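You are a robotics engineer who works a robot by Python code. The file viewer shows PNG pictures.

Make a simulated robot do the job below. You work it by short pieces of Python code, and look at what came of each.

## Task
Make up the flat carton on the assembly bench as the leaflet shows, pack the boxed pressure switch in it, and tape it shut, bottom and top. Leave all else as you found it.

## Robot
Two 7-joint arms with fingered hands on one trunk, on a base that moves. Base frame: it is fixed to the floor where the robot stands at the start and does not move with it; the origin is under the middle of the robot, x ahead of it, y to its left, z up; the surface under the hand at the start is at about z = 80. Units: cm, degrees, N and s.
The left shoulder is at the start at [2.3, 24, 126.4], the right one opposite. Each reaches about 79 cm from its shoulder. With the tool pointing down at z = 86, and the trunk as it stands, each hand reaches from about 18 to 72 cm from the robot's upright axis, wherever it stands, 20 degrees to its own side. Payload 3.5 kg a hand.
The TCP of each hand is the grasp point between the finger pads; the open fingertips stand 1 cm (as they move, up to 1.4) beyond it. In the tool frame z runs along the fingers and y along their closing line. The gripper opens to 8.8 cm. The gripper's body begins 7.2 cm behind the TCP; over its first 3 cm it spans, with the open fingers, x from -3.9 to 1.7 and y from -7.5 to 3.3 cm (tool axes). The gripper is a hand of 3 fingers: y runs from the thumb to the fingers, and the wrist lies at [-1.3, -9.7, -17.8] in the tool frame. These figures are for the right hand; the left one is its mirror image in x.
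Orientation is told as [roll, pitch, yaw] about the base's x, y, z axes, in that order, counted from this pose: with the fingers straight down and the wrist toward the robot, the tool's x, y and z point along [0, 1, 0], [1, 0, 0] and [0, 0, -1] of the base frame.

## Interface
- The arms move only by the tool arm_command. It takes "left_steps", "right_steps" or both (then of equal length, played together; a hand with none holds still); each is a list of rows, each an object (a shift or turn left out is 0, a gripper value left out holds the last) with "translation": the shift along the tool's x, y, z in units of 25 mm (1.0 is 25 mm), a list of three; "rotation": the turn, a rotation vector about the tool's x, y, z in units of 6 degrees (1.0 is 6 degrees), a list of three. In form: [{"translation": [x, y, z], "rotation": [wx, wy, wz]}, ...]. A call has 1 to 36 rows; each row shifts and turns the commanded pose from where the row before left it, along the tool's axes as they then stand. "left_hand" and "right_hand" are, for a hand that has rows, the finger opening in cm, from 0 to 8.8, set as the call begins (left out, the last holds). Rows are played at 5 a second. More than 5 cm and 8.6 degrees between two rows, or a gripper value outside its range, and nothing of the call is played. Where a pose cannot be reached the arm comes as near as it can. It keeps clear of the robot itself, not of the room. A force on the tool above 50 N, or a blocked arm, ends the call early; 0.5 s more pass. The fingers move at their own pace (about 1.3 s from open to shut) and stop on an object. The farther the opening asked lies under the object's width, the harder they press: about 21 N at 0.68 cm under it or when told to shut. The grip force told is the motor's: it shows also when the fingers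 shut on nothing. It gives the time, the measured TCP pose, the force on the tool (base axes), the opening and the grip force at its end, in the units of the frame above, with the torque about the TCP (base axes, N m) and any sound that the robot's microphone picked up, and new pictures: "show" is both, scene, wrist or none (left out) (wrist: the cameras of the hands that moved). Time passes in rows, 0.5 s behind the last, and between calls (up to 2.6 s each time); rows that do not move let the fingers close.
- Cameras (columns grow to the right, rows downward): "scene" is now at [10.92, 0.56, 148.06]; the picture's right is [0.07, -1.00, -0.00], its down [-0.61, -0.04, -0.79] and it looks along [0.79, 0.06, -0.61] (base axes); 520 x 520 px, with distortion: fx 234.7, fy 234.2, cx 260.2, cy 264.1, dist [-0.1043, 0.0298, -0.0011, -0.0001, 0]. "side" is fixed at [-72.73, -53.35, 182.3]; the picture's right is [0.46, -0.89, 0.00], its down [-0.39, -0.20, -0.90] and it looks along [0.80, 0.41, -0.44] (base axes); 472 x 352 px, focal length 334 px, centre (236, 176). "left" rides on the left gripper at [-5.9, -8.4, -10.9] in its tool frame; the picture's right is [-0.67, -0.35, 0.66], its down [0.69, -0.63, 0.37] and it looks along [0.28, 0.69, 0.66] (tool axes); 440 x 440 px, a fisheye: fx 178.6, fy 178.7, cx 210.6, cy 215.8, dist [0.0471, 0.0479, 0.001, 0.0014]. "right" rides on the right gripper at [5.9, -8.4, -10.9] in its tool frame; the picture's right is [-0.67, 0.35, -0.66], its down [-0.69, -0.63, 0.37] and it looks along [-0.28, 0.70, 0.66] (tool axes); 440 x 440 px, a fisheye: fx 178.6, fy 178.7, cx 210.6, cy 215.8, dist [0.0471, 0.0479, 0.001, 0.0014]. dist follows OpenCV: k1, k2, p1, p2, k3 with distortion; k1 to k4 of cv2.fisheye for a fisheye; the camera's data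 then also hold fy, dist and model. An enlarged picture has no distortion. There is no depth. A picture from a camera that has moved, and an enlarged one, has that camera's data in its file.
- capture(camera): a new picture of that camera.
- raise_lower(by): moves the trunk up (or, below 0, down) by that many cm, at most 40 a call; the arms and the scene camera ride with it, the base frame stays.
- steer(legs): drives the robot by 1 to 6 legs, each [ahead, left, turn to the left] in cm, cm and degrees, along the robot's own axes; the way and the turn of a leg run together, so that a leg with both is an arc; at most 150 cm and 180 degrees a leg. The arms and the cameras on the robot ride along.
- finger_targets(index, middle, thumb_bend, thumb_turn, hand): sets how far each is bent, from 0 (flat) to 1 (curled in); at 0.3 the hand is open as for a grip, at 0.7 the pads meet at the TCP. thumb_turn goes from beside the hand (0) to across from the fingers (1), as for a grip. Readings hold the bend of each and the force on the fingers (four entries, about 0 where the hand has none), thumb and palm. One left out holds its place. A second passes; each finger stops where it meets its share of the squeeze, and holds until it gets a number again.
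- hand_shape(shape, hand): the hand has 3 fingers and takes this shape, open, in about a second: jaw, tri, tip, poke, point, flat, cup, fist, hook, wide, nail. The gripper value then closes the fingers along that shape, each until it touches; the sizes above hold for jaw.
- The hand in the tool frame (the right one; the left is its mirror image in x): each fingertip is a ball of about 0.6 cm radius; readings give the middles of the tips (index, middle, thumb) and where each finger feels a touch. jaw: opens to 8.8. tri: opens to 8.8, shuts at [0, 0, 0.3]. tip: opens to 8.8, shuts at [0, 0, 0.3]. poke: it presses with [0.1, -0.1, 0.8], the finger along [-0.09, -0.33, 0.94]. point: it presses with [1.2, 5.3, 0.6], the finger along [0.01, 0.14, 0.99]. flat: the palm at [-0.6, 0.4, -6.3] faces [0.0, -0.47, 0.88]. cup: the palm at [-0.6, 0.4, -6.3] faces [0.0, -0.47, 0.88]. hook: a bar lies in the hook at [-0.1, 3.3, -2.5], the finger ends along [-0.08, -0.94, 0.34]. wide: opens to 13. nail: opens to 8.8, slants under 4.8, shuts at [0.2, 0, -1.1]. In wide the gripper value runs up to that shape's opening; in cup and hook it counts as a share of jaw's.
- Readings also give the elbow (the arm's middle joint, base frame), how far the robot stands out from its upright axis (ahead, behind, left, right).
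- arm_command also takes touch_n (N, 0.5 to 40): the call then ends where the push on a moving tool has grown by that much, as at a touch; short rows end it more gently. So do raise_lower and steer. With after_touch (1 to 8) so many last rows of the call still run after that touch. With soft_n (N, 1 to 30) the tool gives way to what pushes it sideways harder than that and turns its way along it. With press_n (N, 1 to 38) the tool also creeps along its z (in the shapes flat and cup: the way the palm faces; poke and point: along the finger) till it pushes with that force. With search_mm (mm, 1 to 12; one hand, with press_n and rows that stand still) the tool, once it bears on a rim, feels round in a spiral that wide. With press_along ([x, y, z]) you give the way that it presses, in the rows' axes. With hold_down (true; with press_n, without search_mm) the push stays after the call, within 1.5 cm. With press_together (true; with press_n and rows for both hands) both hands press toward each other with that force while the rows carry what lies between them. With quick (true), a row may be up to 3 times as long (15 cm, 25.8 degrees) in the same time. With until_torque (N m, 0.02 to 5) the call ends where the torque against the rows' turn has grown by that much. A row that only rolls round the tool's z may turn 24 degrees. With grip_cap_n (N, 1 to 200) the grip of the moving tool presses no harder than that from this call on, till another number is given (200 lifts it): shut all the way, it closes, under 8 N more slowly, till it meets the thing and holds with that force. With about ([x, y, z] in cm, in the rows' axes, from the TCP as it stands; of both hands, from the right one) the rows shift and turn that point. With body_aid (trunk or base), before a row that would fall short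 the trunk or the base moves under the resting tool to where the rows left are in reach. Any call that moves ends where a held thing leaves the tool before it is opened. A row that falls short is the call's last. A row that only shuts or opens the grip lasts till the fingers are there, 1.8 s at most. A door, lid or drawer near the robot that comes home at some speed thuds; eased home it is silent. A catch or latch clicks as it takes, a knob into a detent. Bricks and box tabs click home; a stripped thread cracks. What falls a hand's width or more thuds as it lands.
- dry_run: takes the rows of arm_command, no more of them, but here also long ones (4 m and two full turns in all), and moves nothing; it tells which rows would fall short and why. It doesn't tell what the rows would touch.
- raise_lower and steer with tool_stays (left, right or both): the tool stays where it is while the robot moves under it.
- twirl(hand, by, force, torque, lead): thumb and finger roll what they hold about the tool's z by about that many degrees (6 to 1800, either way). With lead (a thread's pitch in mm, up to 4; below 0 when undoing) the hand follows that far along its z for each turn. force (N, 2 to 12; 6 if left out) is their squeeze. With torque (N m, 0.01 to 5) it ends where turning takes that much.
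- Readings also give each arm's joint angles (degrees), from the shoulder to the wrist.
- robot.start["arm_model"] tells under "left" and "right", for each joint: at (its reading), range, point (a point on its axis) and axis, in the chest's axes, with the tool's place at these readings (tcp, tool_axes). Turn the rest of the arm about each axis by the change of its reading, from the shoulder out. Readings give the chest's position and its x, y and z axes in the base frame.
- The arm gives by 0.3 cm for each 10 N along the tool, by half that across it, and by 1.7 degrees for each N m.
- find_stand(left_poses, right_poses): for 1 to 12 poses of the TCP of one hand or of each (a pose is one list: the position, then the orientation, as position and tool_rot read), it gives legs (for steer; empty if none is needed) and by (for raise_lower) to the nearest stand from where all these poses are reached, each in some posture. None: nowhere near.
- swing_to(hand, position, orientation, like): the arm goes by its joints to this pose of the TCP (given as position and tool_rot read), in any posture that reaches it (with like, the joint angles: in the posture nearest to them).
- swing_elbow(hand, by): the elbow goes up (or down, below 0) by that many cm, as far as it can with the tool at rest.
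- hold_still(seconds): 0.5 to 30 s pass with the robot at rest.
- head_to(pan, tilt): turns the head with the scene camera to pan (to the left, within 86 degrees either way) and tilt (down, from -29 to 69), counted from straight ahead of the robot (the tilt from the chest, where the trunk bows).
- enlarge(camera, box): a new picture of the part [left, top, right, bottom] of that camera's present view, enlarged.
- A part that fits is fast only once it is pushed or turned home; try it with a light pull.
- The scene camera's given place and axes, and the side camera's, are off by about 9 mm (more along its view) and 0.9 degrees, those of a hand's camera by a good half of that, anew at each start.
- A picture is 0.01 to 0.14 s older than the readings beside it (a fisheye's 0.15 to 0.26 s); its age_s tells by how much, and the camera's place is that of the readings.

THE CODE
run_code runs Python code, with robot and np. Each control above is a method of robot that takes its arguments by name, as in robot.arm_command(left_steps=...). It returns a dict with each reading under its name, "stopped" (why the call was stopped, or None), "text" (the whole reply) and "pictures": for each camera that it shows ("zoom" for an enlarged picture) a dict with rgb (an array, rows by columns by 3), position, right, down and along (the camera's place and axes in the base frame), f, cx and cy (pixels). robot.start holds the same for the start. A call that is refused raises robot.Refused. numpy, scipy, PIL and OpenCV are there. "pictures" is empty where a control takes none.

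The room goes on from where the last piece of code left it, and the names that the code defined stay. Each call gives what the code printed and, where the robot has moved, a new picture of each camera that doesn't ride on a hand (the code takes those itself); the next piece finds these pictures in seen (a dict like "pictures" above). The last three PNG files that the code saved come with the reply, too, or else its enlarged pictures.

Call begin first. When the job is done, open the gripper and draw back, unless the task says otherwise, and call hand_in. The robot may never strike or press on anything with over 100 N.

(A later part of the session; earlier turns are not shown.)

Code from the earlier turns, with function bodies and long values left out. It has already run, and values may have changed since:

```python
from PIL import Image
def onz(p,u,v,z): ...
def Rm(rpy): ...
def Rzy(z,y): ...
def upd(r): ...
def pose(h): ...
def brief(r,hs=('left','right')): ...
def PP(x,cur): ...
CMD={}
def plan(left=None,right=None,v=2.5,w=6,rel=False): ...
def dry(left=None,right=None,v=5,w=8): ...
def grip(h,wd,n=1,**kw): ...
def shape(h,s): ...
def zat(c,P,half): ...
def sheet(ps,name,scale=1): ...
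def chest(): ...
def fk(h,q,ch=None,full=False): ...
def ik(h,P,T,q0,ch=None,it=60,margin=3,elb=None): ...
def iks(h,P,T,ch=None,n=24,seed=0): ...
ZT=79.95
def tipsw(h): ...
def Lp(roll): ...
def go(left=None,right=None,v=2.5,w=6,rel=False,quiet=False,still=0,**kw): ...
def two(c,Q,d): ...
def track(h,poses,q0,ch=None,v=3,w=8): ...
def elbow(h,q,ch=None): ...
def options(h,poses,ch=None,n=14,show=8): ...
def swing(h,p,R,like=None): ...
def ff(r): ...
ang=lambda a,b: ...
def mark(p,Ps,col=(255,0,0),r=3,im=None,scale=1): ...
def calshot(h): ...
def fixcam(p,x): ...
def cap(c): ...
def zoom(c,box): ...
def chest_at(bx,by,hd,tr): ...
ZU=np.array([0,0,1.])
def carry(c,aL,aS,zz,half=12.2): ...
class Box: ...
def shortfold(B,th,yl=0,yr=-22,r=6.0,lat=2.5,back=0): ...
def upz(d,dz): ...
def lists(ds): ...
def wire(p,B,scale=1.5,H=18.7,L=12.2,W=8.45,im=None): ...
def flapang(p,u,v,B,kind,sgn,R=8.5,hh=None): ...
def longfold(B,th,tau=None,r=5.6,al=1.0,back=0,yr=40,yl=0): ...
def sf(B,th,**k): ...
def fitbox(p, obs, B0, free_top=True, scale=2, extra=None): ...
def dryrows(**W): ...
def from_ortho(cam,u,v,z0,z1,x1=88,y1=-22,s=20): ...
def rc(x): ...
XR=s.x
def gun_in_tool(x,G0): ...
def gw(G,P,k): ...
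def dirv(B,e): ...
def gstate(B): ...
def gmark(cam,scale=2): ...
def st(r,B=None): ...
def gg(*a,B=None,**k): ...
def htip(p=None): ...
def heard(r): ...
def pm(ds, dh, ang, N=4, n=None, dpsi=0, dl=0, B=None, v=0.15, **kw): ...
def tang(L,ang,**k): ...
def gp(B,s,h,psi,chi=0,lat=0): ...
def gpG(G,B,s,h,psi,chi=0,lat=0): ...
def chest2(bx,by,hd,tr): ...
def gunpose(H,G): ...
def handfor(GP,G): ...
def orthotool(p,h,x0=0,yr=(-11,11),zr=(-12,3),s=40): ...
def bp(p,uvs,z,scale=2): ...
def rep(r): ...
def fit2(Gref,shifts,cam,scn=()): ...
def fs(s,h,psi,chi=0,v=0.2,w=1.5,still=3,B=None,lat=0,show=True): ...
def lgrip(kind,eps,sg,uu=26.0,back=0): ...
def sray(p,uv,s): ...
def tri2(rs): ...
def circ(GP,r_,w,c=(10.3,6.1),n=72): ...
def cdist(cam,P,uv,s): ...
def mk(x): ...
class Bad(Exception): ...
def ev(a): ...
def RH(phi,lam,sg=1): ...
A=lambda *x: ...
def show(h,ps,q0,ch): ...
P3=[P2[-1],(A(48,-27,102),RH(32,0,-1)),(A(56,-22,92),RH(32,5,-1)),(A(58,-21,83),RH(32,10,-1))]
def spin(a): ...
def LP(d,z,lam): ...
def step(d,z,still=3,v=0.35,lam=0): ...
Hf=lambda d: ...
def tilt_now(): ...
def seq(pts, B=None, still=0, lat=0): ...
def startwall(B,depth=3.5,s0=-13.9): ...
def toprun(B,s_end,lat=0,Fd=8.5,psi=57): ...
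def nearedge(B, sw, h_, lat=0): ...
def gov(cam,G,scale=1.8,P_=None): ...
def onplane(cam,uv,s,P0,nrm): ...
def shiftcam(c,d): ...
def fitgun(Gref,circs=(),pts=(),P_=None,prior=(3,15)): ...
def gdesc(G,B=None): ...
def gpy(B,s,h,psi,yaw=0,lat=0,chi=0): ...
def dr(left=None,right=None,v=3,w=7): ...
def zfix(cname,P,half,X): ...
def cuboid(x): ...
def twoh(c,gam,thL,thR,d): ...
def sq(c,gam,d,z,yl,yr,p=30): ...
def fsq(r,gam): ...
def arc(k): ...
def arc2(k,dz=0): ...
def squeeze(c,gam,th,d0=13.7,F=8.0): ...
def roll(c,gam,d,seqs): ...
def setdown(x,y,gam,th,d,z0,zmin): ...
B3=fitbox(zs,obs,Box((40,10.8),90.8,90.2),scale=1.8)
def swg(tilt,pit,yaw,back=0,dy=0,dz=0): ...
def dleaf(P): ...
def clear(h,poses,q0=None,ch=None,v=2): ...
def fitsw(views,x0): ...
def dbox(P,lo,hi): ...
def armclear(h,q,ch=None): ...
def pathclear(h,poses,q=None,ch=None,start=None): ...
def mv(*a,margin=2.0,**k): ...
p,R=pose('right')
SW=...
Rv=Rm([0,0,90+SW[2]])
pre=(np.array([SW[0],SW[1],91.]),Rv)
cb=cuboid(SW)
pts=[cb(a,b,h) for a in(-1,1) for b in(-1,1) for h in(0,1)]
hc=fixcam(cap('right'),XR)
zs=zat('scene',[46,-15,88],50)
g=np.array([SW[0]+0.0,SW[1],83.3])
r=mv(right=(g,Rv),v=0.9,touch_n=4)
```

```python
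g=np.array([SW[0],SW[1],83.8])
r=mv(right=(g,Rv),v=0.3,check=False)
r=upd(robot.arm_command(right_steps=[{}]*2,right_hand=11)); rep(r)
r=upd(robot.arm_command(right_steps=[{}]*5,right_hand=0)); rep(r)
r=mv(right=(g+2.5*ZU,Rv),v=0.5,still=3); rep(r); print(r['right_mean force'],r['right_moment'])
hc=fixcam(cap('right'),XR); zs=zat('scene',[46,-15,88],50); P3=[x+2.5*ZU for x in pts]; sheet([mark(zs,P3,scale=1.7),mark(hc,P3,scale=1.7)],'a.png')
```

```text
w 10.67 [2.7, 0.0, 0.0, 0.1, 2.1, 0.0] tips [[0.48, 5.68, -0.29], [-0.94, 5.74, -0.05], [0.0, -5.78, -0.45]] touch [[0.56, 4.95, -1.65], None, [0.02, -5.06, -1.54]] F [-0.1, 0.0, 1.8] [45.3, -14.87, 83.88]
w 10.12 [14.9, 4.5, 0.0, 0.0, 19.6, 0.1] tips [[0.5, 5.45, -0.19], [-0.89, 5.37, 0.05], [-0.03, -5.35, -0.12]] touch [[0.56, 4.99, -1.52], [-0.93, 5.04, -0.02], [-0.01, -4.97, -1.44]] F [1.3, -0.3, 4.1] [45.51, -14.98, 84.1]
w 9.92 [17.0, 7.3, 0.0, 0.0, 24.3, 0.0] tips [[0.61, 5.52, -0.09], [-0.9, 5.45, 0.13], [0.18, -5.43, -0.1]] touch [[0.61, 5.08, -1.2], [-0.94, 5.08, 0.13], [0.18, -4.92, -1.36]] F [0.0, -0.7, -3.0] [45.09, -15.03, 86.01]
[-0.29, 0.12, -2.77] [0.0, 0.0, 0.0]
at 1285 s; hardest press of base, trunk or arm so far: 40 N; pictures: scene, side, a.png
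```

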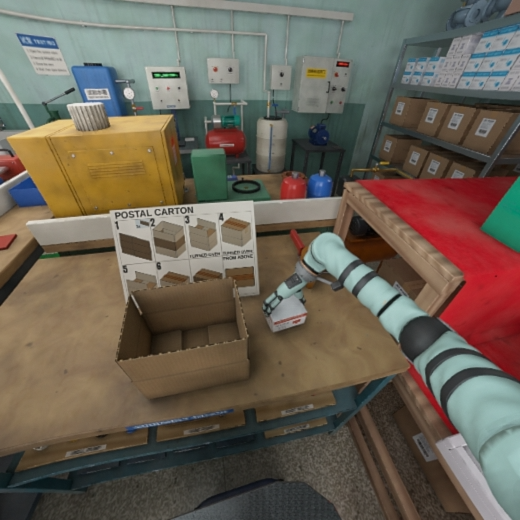

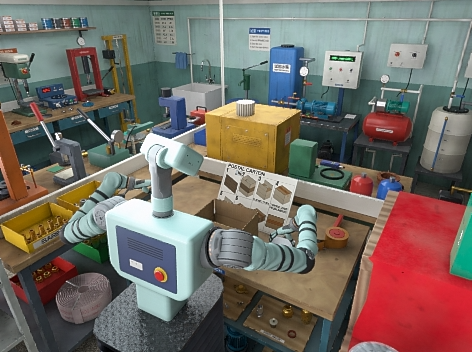

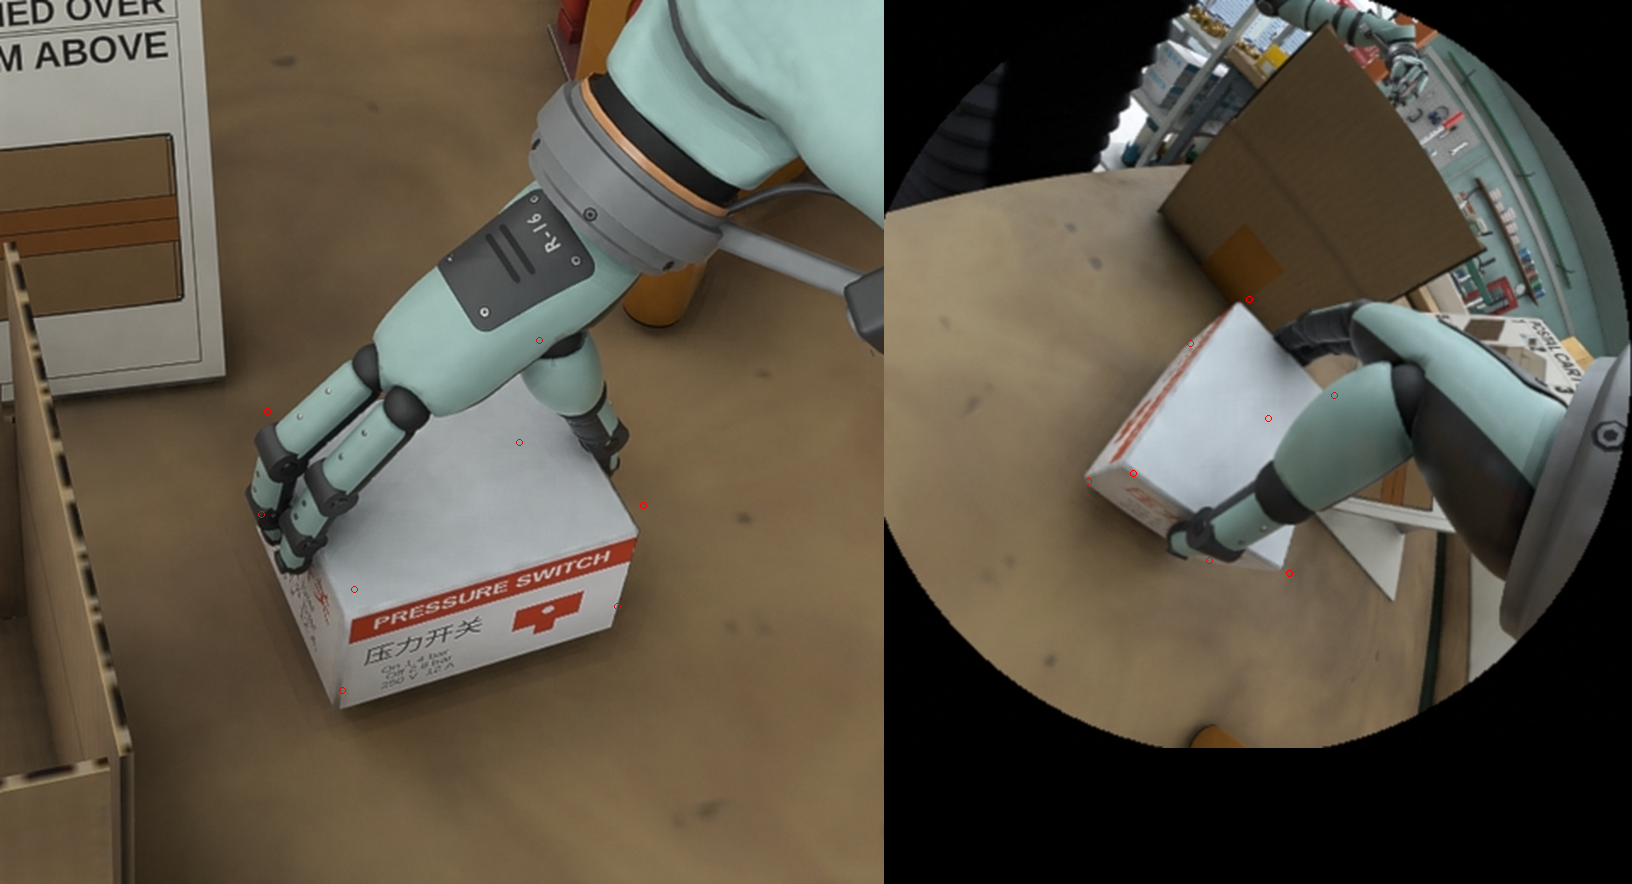

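```python
zA=zat('right',[45.2,-15,84],90)
r=upd(robot.hold_still(seconds=5)); rep(r)
zB=zat('right',[45.2,-15,84],90)
a=zA['rgb'].astype(int); b=zB['rgb'].astype(int)
sheet([zA,zB,Image.fromarray(np.clip(np.abs(a-b)*2,0,255).astype('uint8'))],'a.png',1.4)
```

```text
w 9.85 [16.3, 7.5, 0.0, 0.0, 23.9, 0.1] tips [[0.46, 5.37, -0.06], [-0.9, 5.29, 0.11], [0.14, -5.51, -0.1]] touch [[0.54, 4.99, -1.18], [-0.93, 5.04, 0.14], [0.08, -5.01, -1.37]] F [0.0, 0.0, -3.2] [45.08, -15.03, 86.01]
at 1290 s; hardest press of base, trunk or arm so far: 40 N; pictures: scene, side, a.png
```

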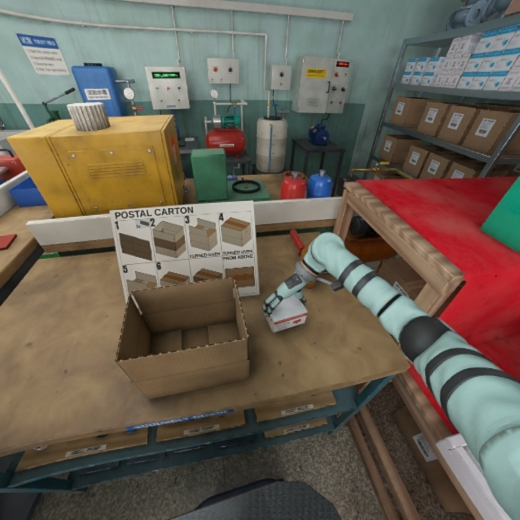

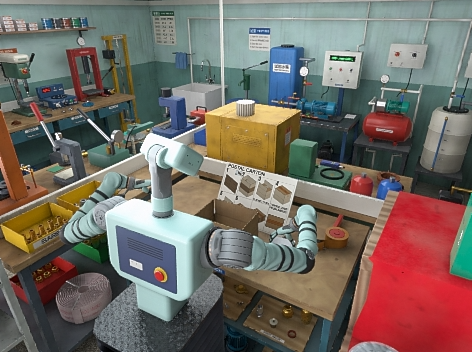

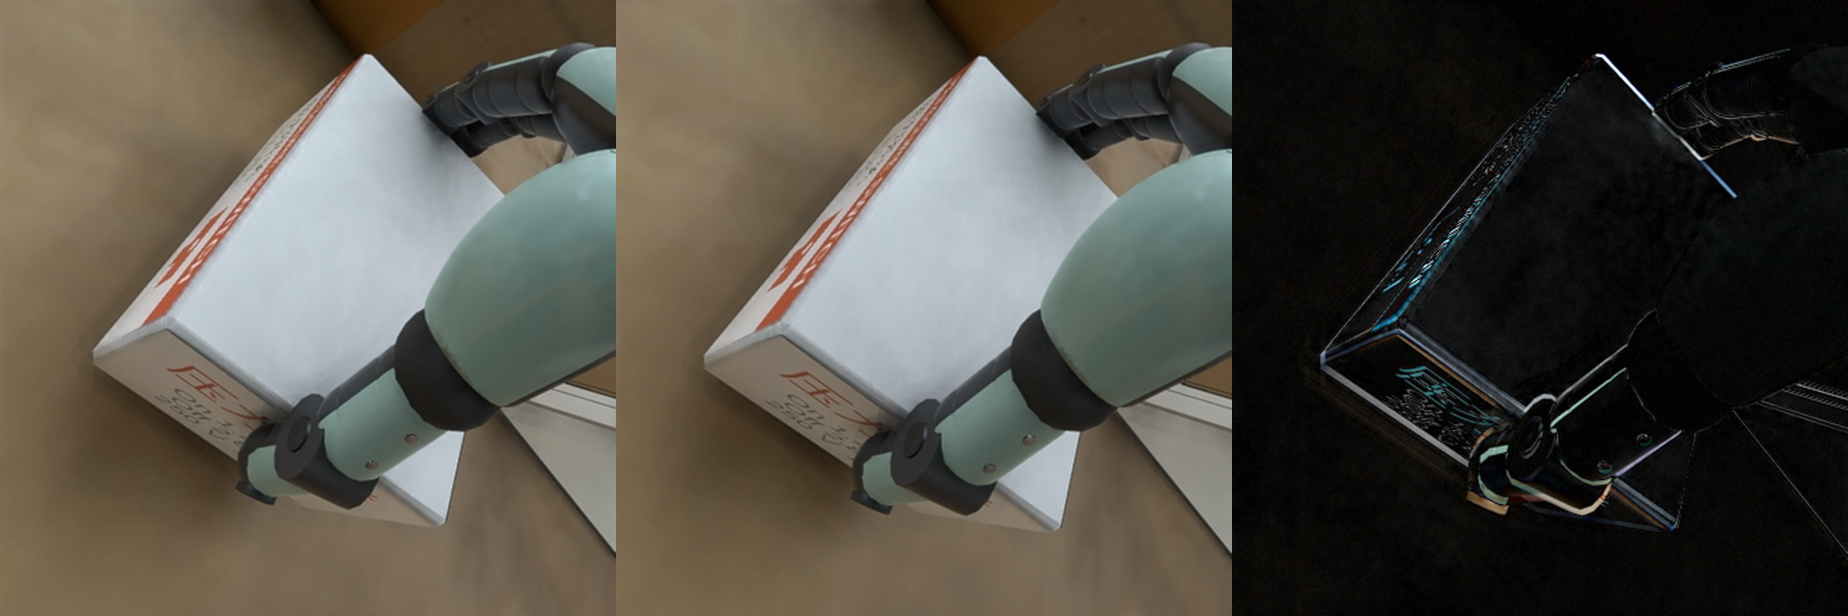

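```python
Rp=Rm([0,0,88.6]); top=np.array([41.0,12.5,105.5])
r=mv(right=[(np.array([45.1,-15,105.5]),Rv),(top,Rp),(top-6*ZU,Rp)],v=2.0,w=3); rep(r); print(np.round(r['right_elbow']))
r=upd(robot.head_to(pan=3,tilt=45))
hc=fixcam(cap('right'),XR); zs=zat('scene',[40,10,98],90); sheet([zs,hc],'a.png',1.7)
```

```text
w 9.84 [16.5, 7.6, 0.0, 0.0, 23.7, 0.0] tips [[0.46, 5.37, -0.06], [-0.97, 5.32, 0.18], [0.14, -5.51, -0.1]] touch [[0.49, 4.89, -1.07], [-0.94, 5.02, 0.08], [0.05, -4.99, -1.33]] F [0.4, 0.2, -3.8] [41.0, 12.39, 99.48]
[ 26. -20. 109.]
at 1298 s; hardest press of base, trunk or arm so far: 40 N; pictures: scene, side, a.png
```

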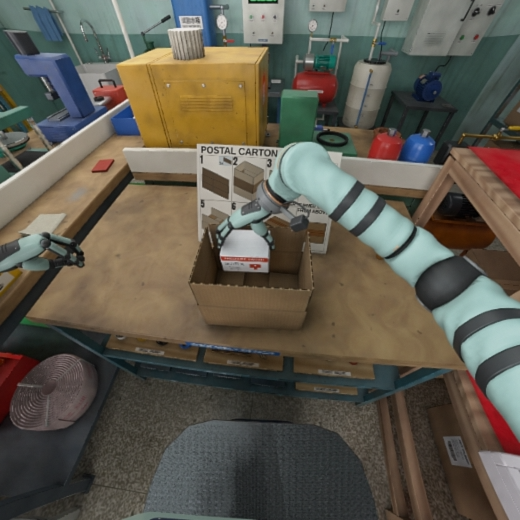

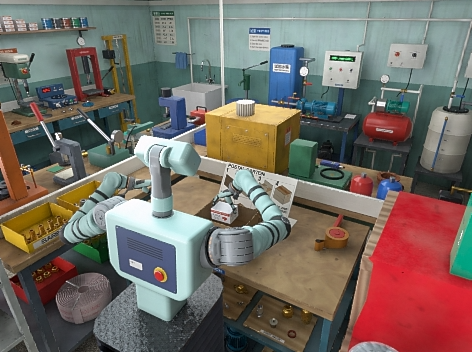

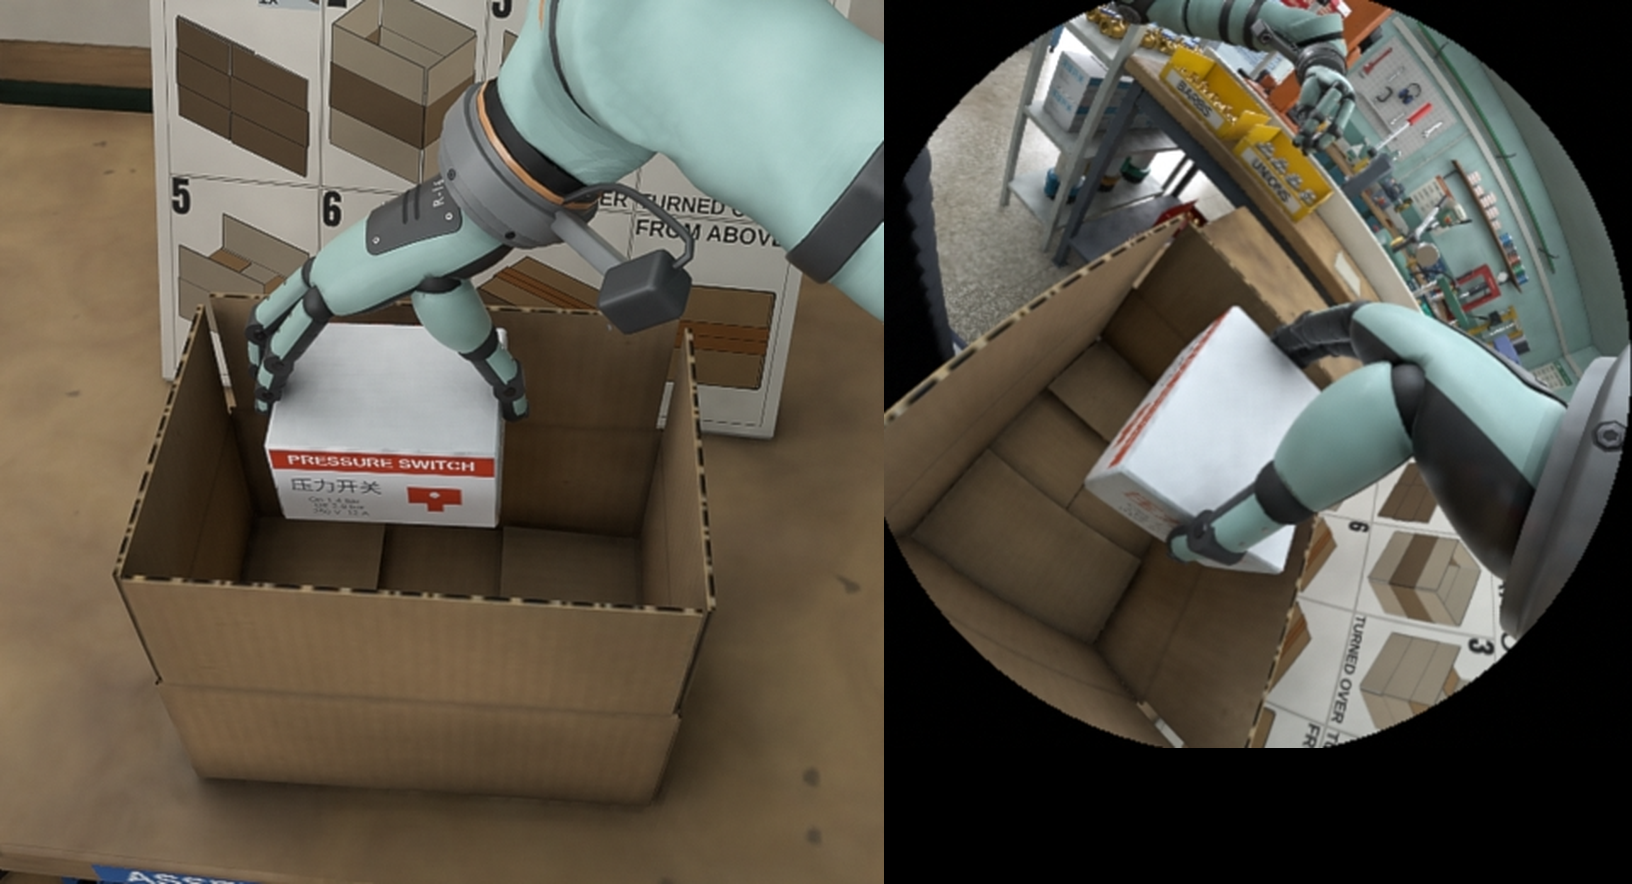

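```python
r=upd(robot.swing_elbow(hand='right',by=12)); CMD.pop('right',None); print(np.round(r['right_elbow']),r['stopped']); rep(r)
b,q=pathclear('right',[(np.array([41.0,12.2,85.]),Rp)]); print(b,np.round(elbow('right',q)))
r=mv(right=(np.array([41.0,12.2,90.]),Rp),v=1.2,touch_n=4); rep(r); print(np.round(r['right_elbow']))
zs=zat('scene',[40,8,98],90); sd=zat('side',[40,5,98],36); sheet([zs,sd],'a.png',1.7)
```

```text
[ 27. -22. 121.] None
w 9.72 [16.5, 7.7, 0.0, 0.0, 24.0, 0.1] tips [[0.46, 5.37, -0.06], [-0.97, 5.32, 0.18], [0.04, -5.54, -0.16]] touch [[0.58, 4.95, -1.0], [-0.85, 4.87, 0.25], [0.0, -5.05, -1.31]] F [0.0, -0.2, -2.4] [40.96, 12.54, 99.63]
(13.6, 'bench', array([ 26., -20., 111.])) [ 26. -20. 111.]
w 9.79 [17.6, 7.5, 0.0, 0.0, 24.7, 0.1] tips [[0.52, 5.28, -0.14], [-0.97, 5.32, 0.18], [0.1, -5.53, -0.08]] touch [[0.52, 5.04, -1.11], [-0.9, 4.9, 0.23], [0.1, -5.02, -1.32]] F [0.3, -0.3, -2.7] [41.3, 12.16, 89.99]
[ 27. -21. 115.]
at 1303 s; hardest press of base, trunk or arm so far: 40 N; pictures: scene, side, a.png
```

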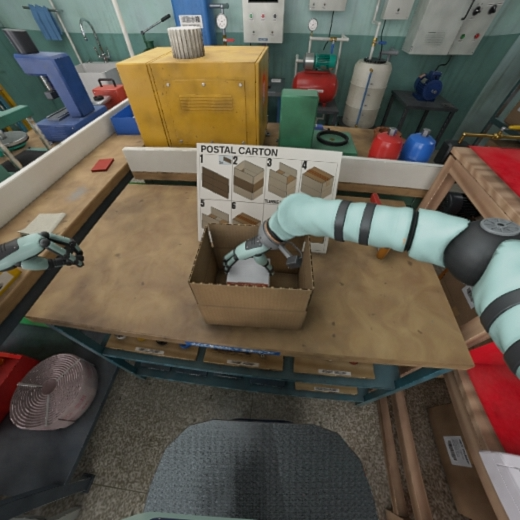

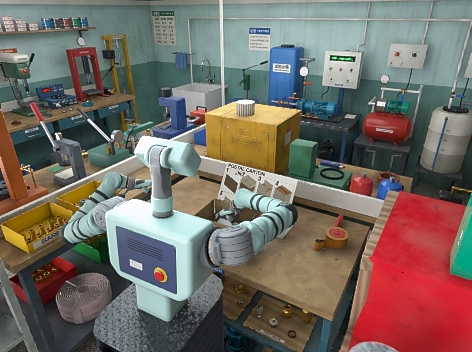

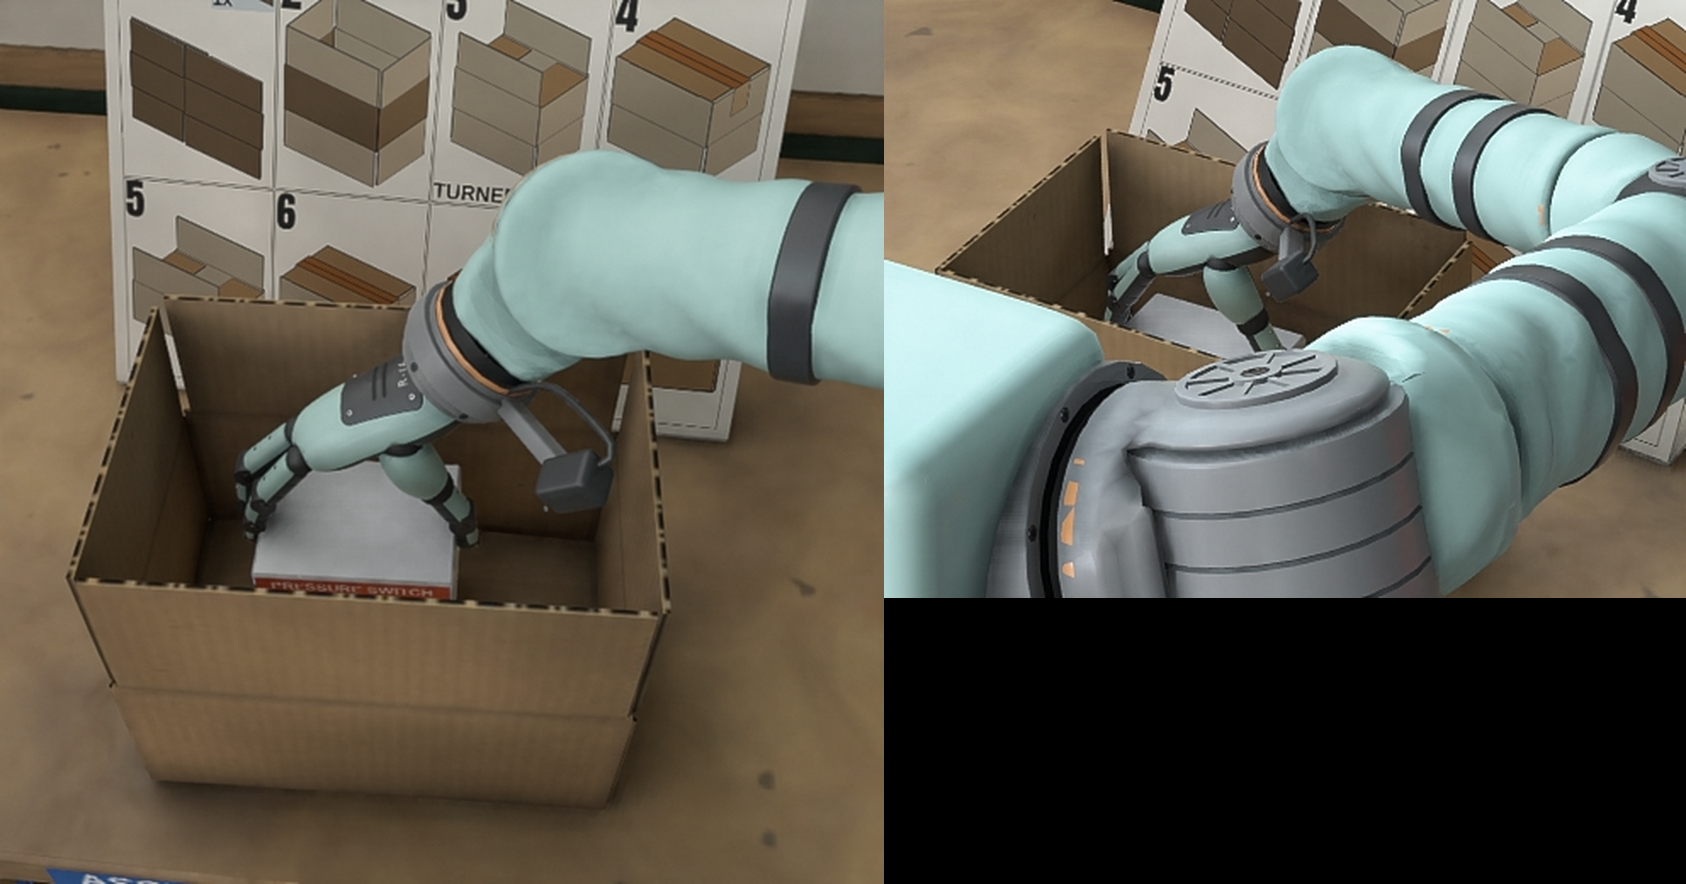

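```python
r=mv(right=(np.array([40.7,11.4,87.]),Rp),v=0.7,touch_n=3.5); rep(r)
if not r['bad']: r=mv(right=(np.array([40.7,11.4,84.3]),Rp),v=0.2,touch_n=3.5); rep(r)
r=upd(robot.hold_still(seconds=0.6)); print(r['right_mean force'],r['right_moment'],np.round(r['right_elbow']))
zs=zat('scene',[40,8,98],90); hc=cap('right'); sheet([zs,hc],'a.png',1.7)
```

```text
w 9.78 [17.7, 7.6, 0.0, 0.0, 24.7, 0.0] tips [[0.52, 5.28, -0.14], [-0.97, 5.32, 0.18], [0.1, -5.53, -0.08]] touch [[0.59, 5.05, -1.04], [-0.95, 4.9, 0.2], [0.19, -5.02, -1.31]] F [-1.0, -0.5, -4.9] [40.46, 11.42, 86.96]
STOPPED: stopped in row 11 (right hand): the force on the tool changed by as much as was asked; the commanded pose now lies on the row's line, as far along as the tool got
R [40.71 11.41 85.37] [ 0.   0.  88.6] F [ 0.4  0.5 -2.2] M [ 0.06  0.02 -0.02] w 9.83 g 20.3 elb [ 27. -22. 112.]
  > right_touch: [[0.6, 4.97, -1.06], [-0.88, 4.99, 0.18], [0.09, -5.04, -1.27]]
w 9.83 [18.3, 8.1, 0.0, 0.0, 25.8, 0.1] tips [[0.52, 5.28, -0.14], [-0.97, 5.32, 0.18], [-0.01, -5.47, -0.13]] touch [[0.6, 4.97, -1.06], [-0.88, 4.99, 0.18], [0.09, -5.04, -1.27]] F [0.4, 0.5, -2.2] [40.71, 11.41, 85.37]
[-0.02, 0.2, -2.71] [0.07, 0.02, -0.02] [ 27. -22. 112.]
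at 1308 s; hardest press of base, trunk or arm so far: 40 N; pictures: scene, side, a.png
```

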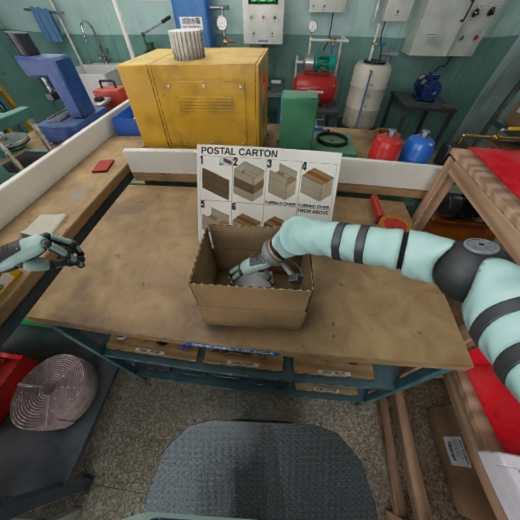

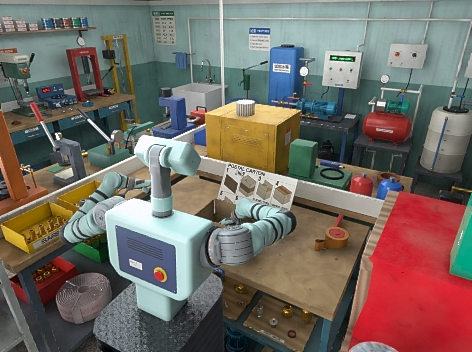

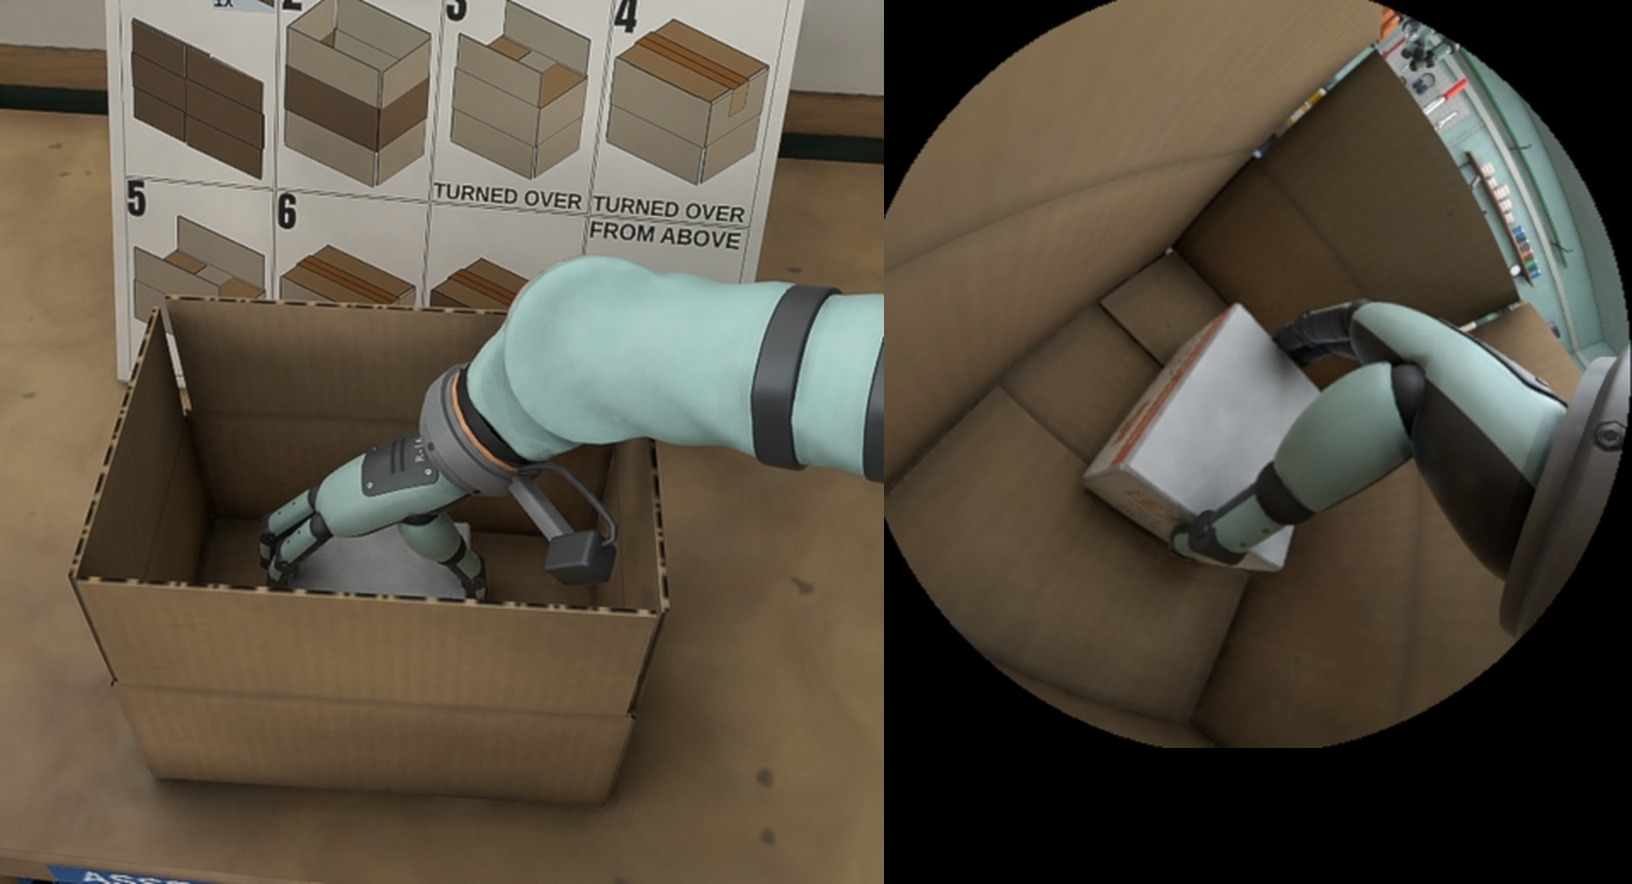

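```python
p,R=pose('right')
for dz in(0.2,0.35,0.5):
    r=mv(right=(p-dz*ZU,R),v=0.15,still=3,check=False); print(dz,r['right_mean force'])
    if r['right_mean force'][2]>-0.8: break
r=upd(robot.arm_command(right_steps=[{}]*5,right_hand=11.6)); CMD.pop('right',None); rep(r); print(heard(r))
p,R=pose('right')
r=mv(right=(p+[0.2,0.3,3],R),v=0.6); r=mv(right=(np.array([41,12,106.]),R),v=2,touch_n=5); brief(r,['right'])
hc=cap('right'); zs=zat('scene',[40,8,94],80); sheet([zs,hc],'a.png',1.7)
```

```text
0.2 [0.15, 0.11, -0.01]
w 11.69 [0.0, 0.0, 0.0, 0.1, 0.0, 0.0] tips [[0.51, 6.18, -0.6], [-0.91, 6.38, -0.48], [-0.04, -6.46, -0.71]] touch None F [0.9, -0.1, -0.8] [40.76, 11.4, 85.02]

R [ 41.11  12.03 106.22] [-0.1 -0.1 88.6] F [-0.7 -0.8  0.1] M [ 0.   -0.02  0.01] w 11.69 g 0.0 elb [ 27. -22. 125.]
at 1320 s; hardest press of base, trunk or arm so far: 40 N; pictures: scene, side, a.png
```

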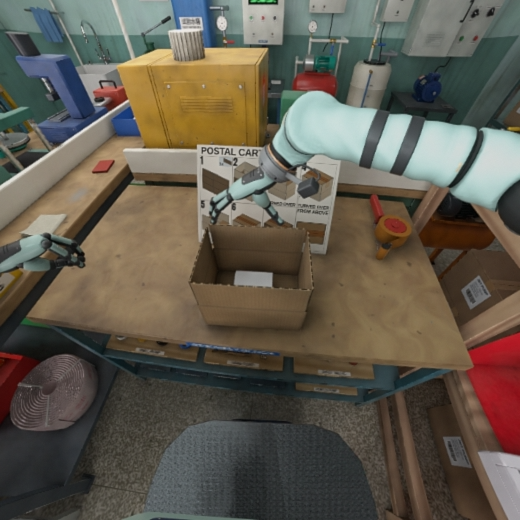

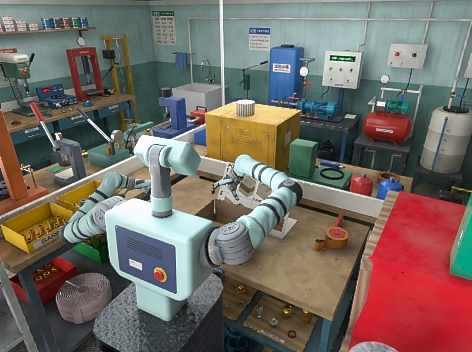

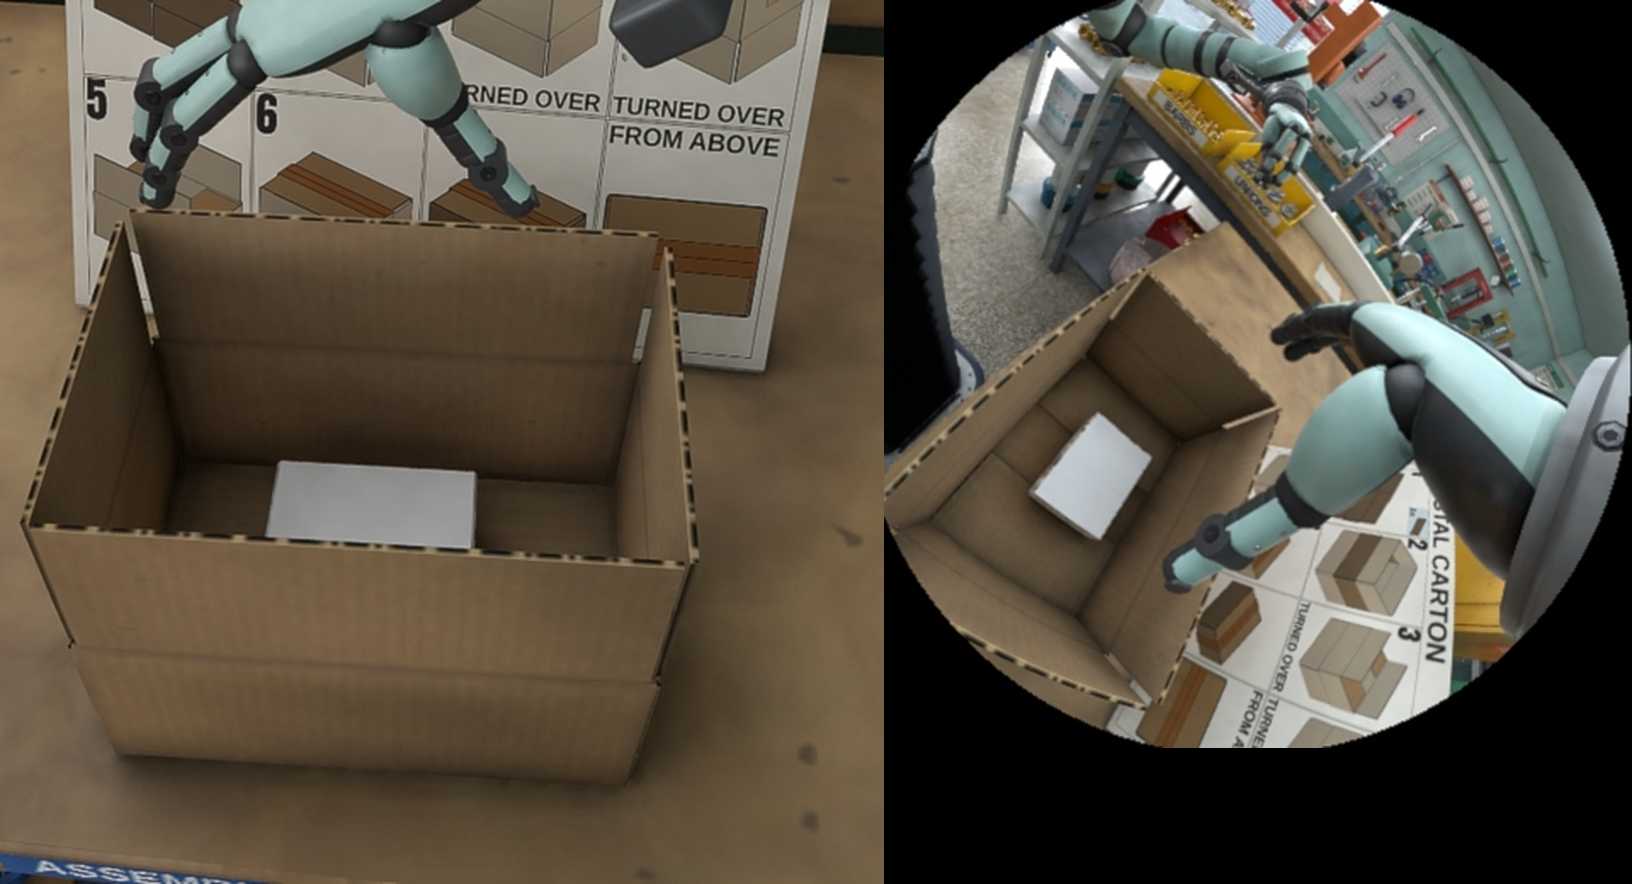

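```python
hc=fixcam(cap('right'),XR); z1=zfix('right',[40,10.6,87],125,XR)
obs=[((12.35,-8.45,('z',ZT)),(117,753)),((-12.35,-8.45,('z',ZT)),(629,784)),((12.35,-8.45,0),(70,643)),((-12.35,-8.45,0),(661,681)),((12.1,8.2,0),(154,340)),((-12.1,8.2,0),(638,363))]
B3=fitbox(zs,obs,B3,scale=1.7)
print('scene: switch top far corners',[np.round(B3.loc(onz(zs,(u+.5)/1.7-.5,(v+.5)/1.7-.5,86.2)),2) for u,v in((278,461),(476,472))])
print('hand: ',[np.round(B3.loc(x),2) for x in bp(hc,[(214,412),(267,455),(216,538),(150,489)],86.2,1.7)])
im=mark(z1,[B3.P(a*12.1,b*8.2,0) for a in(-1,1) for b in(-1,1)],scale=2); im.save('a.png')
```

```text
fit [39.74 10.69 91.48 90.6   0.98  1.02] res [-1. -1. -1.  1. -0.  1.  2. -2.  1.  0. -0.  1.]
scene: switch top far corners [array([ 5.63,  4.61, -4.4 ]), array([-4.32,  4.58, -4.4 ])]
hand:  [array([ 5.42, -2.53, -4.4 ]), array([ 5.52,  4.69, -4.4 ]), array([-4.43,  4.76, -4.4 ]), array([-4.22, -2.73, -4.4 ])]
at 1320 s; hardest press of base, trunk or arm so far: 40 N; pictures: a.png
```

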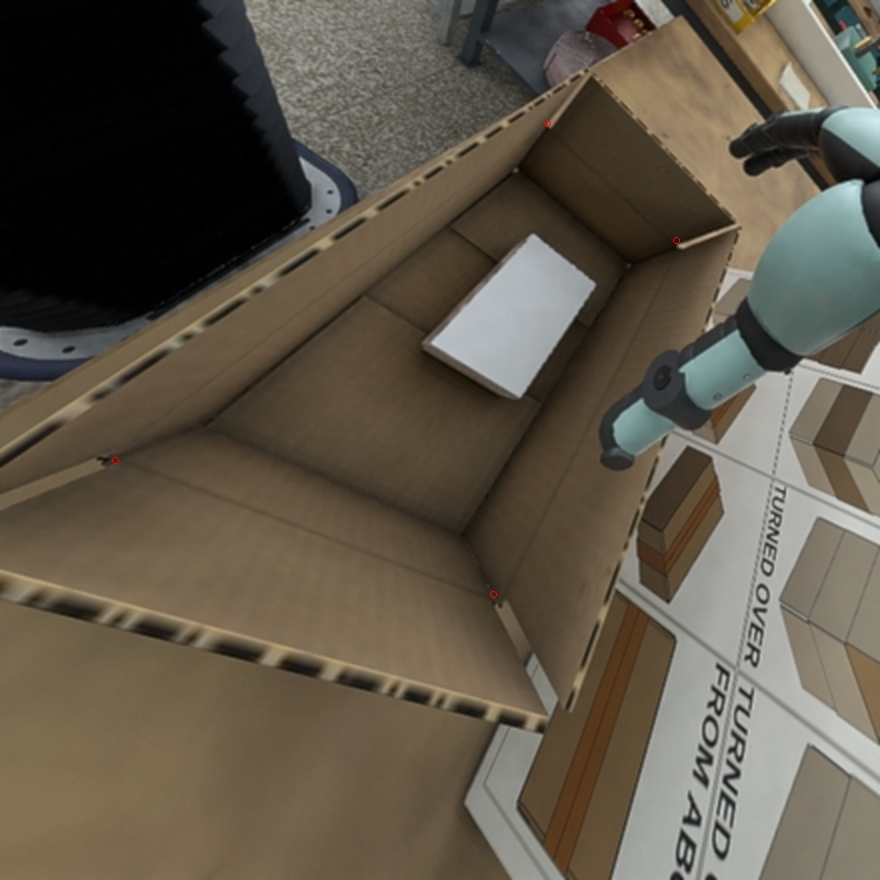

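```python
print('inner flap edges',[np.round(B3.loc(x),2) for x in bp(z1,[(452,227),(367,297),(540,403)],80.75,2)])
g=B3.P(0.6,1.0,0); g[2]=84.9; Rp=Rm([0,0,88.5])
r=mv(right=[(g+[0.3,0.5,8],Rp),(g+[0,0,3.5],Rp)],v=1.8,right_hand=12.0,touch_n=5)
r=mv(right=(g,Rp),v=0.5,touch_n=3.5); rep(r)
r=upd(robot.arm_command(right_steps=[{}]*2,right_hand=10.9)); r=upd(robot.arm_command(right_steps=[{}]*4,right_hand=0)); rep(r)
p,R=pose('right'); CMD.pop('right',None)
r=mv(right=(g+[0,0,0.9],R),v=0.3,still=2,check=False); print(r['right_mean force']); rep(r)
if r['right_mean force'][2]<-2:
    r=mv(right=[(g+[-0.5,1.3,0.9],R),(g+[-0.5,1.3,0.45],R)],v=0.3,rel=True,still=2,check=False)
    for dz in(0.3,0.15,0,-0.15):
        r=mv(right=(g+[-0.5,1.3,dz],R),rel=True,still=3,check=False); print(dz,r['right_mean force'])
        if r['right_mean force'][2]>-0.8: break
    r=upd(robot.arm_command(right_steps=[{}]*5,right_hand=11.6)); CMD.pop('right',None); print(heard(r))
    p,R=pose('right'); r=mv(right=(p+[0,0,3],R),v=0.6); r=mv(right=(np.array([41,12,106.]),R),v=2,touch_n=5)
hc=fixcam(cap('right'),XR); zs=zat('scene',[40,8,94],80); sheet([zs,hc],'a.png',1.7)
```

```text
inner flap edges [array([ 3.58, -7.73, -9.85]), array([-3.68, -7.86, -9.85]), array([-3.91,  8.31, -9.85])]
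w 12.03 [0.0, 0.0, 0.0, 0.1, 0.0, 0.1] tips [[0.55, 6.46, -0.82], [-0.97, 6.58, -0.73], [0.0, -6.61, -0.73]] touch None F [0.3, 0.8, 0.1] [40.63, 11.42, 84.91]
w 9.81 [15.2, 8.5, 0.1, 0.1, 24.1, 0.0] tips [[0.52, 5.38, -0.06], [-1.05, 5.22, 0.2], [-0.08, -5.55, -0.18]] touch [[0.55, 4.83, -1.23], [-0.98, 4.93, 0.23], [0.07, -5.15, -1.22]] F [0.4, 0.0, 4.5] [40.65, 11.53, 85.0]
[-0.37, 0.1, -3.45]
w 9.53 [20.0, 9.5, 0.0, 0.0, 29.2, 0.0] tips [[0.52, 5.38, -0.06], [-0.92, 5.26, 0.19], [0.13, -5.52, -0.08]] touch [[0.66, 4.91, -1.1], [-0.89, 5.0, 0.2], [0.1, -5.07, -1.02]] F [-1.6, -0.4, -4.4] [40.89, 11.04, 85.6]
0.3 [0.1, -0.45, -1.94]
0.15 [1.59, -0.81, 1.25]
at 1350 s; hardest press of base, trunk or arm so far: 40 N; pictures: scene, side, a.png
```

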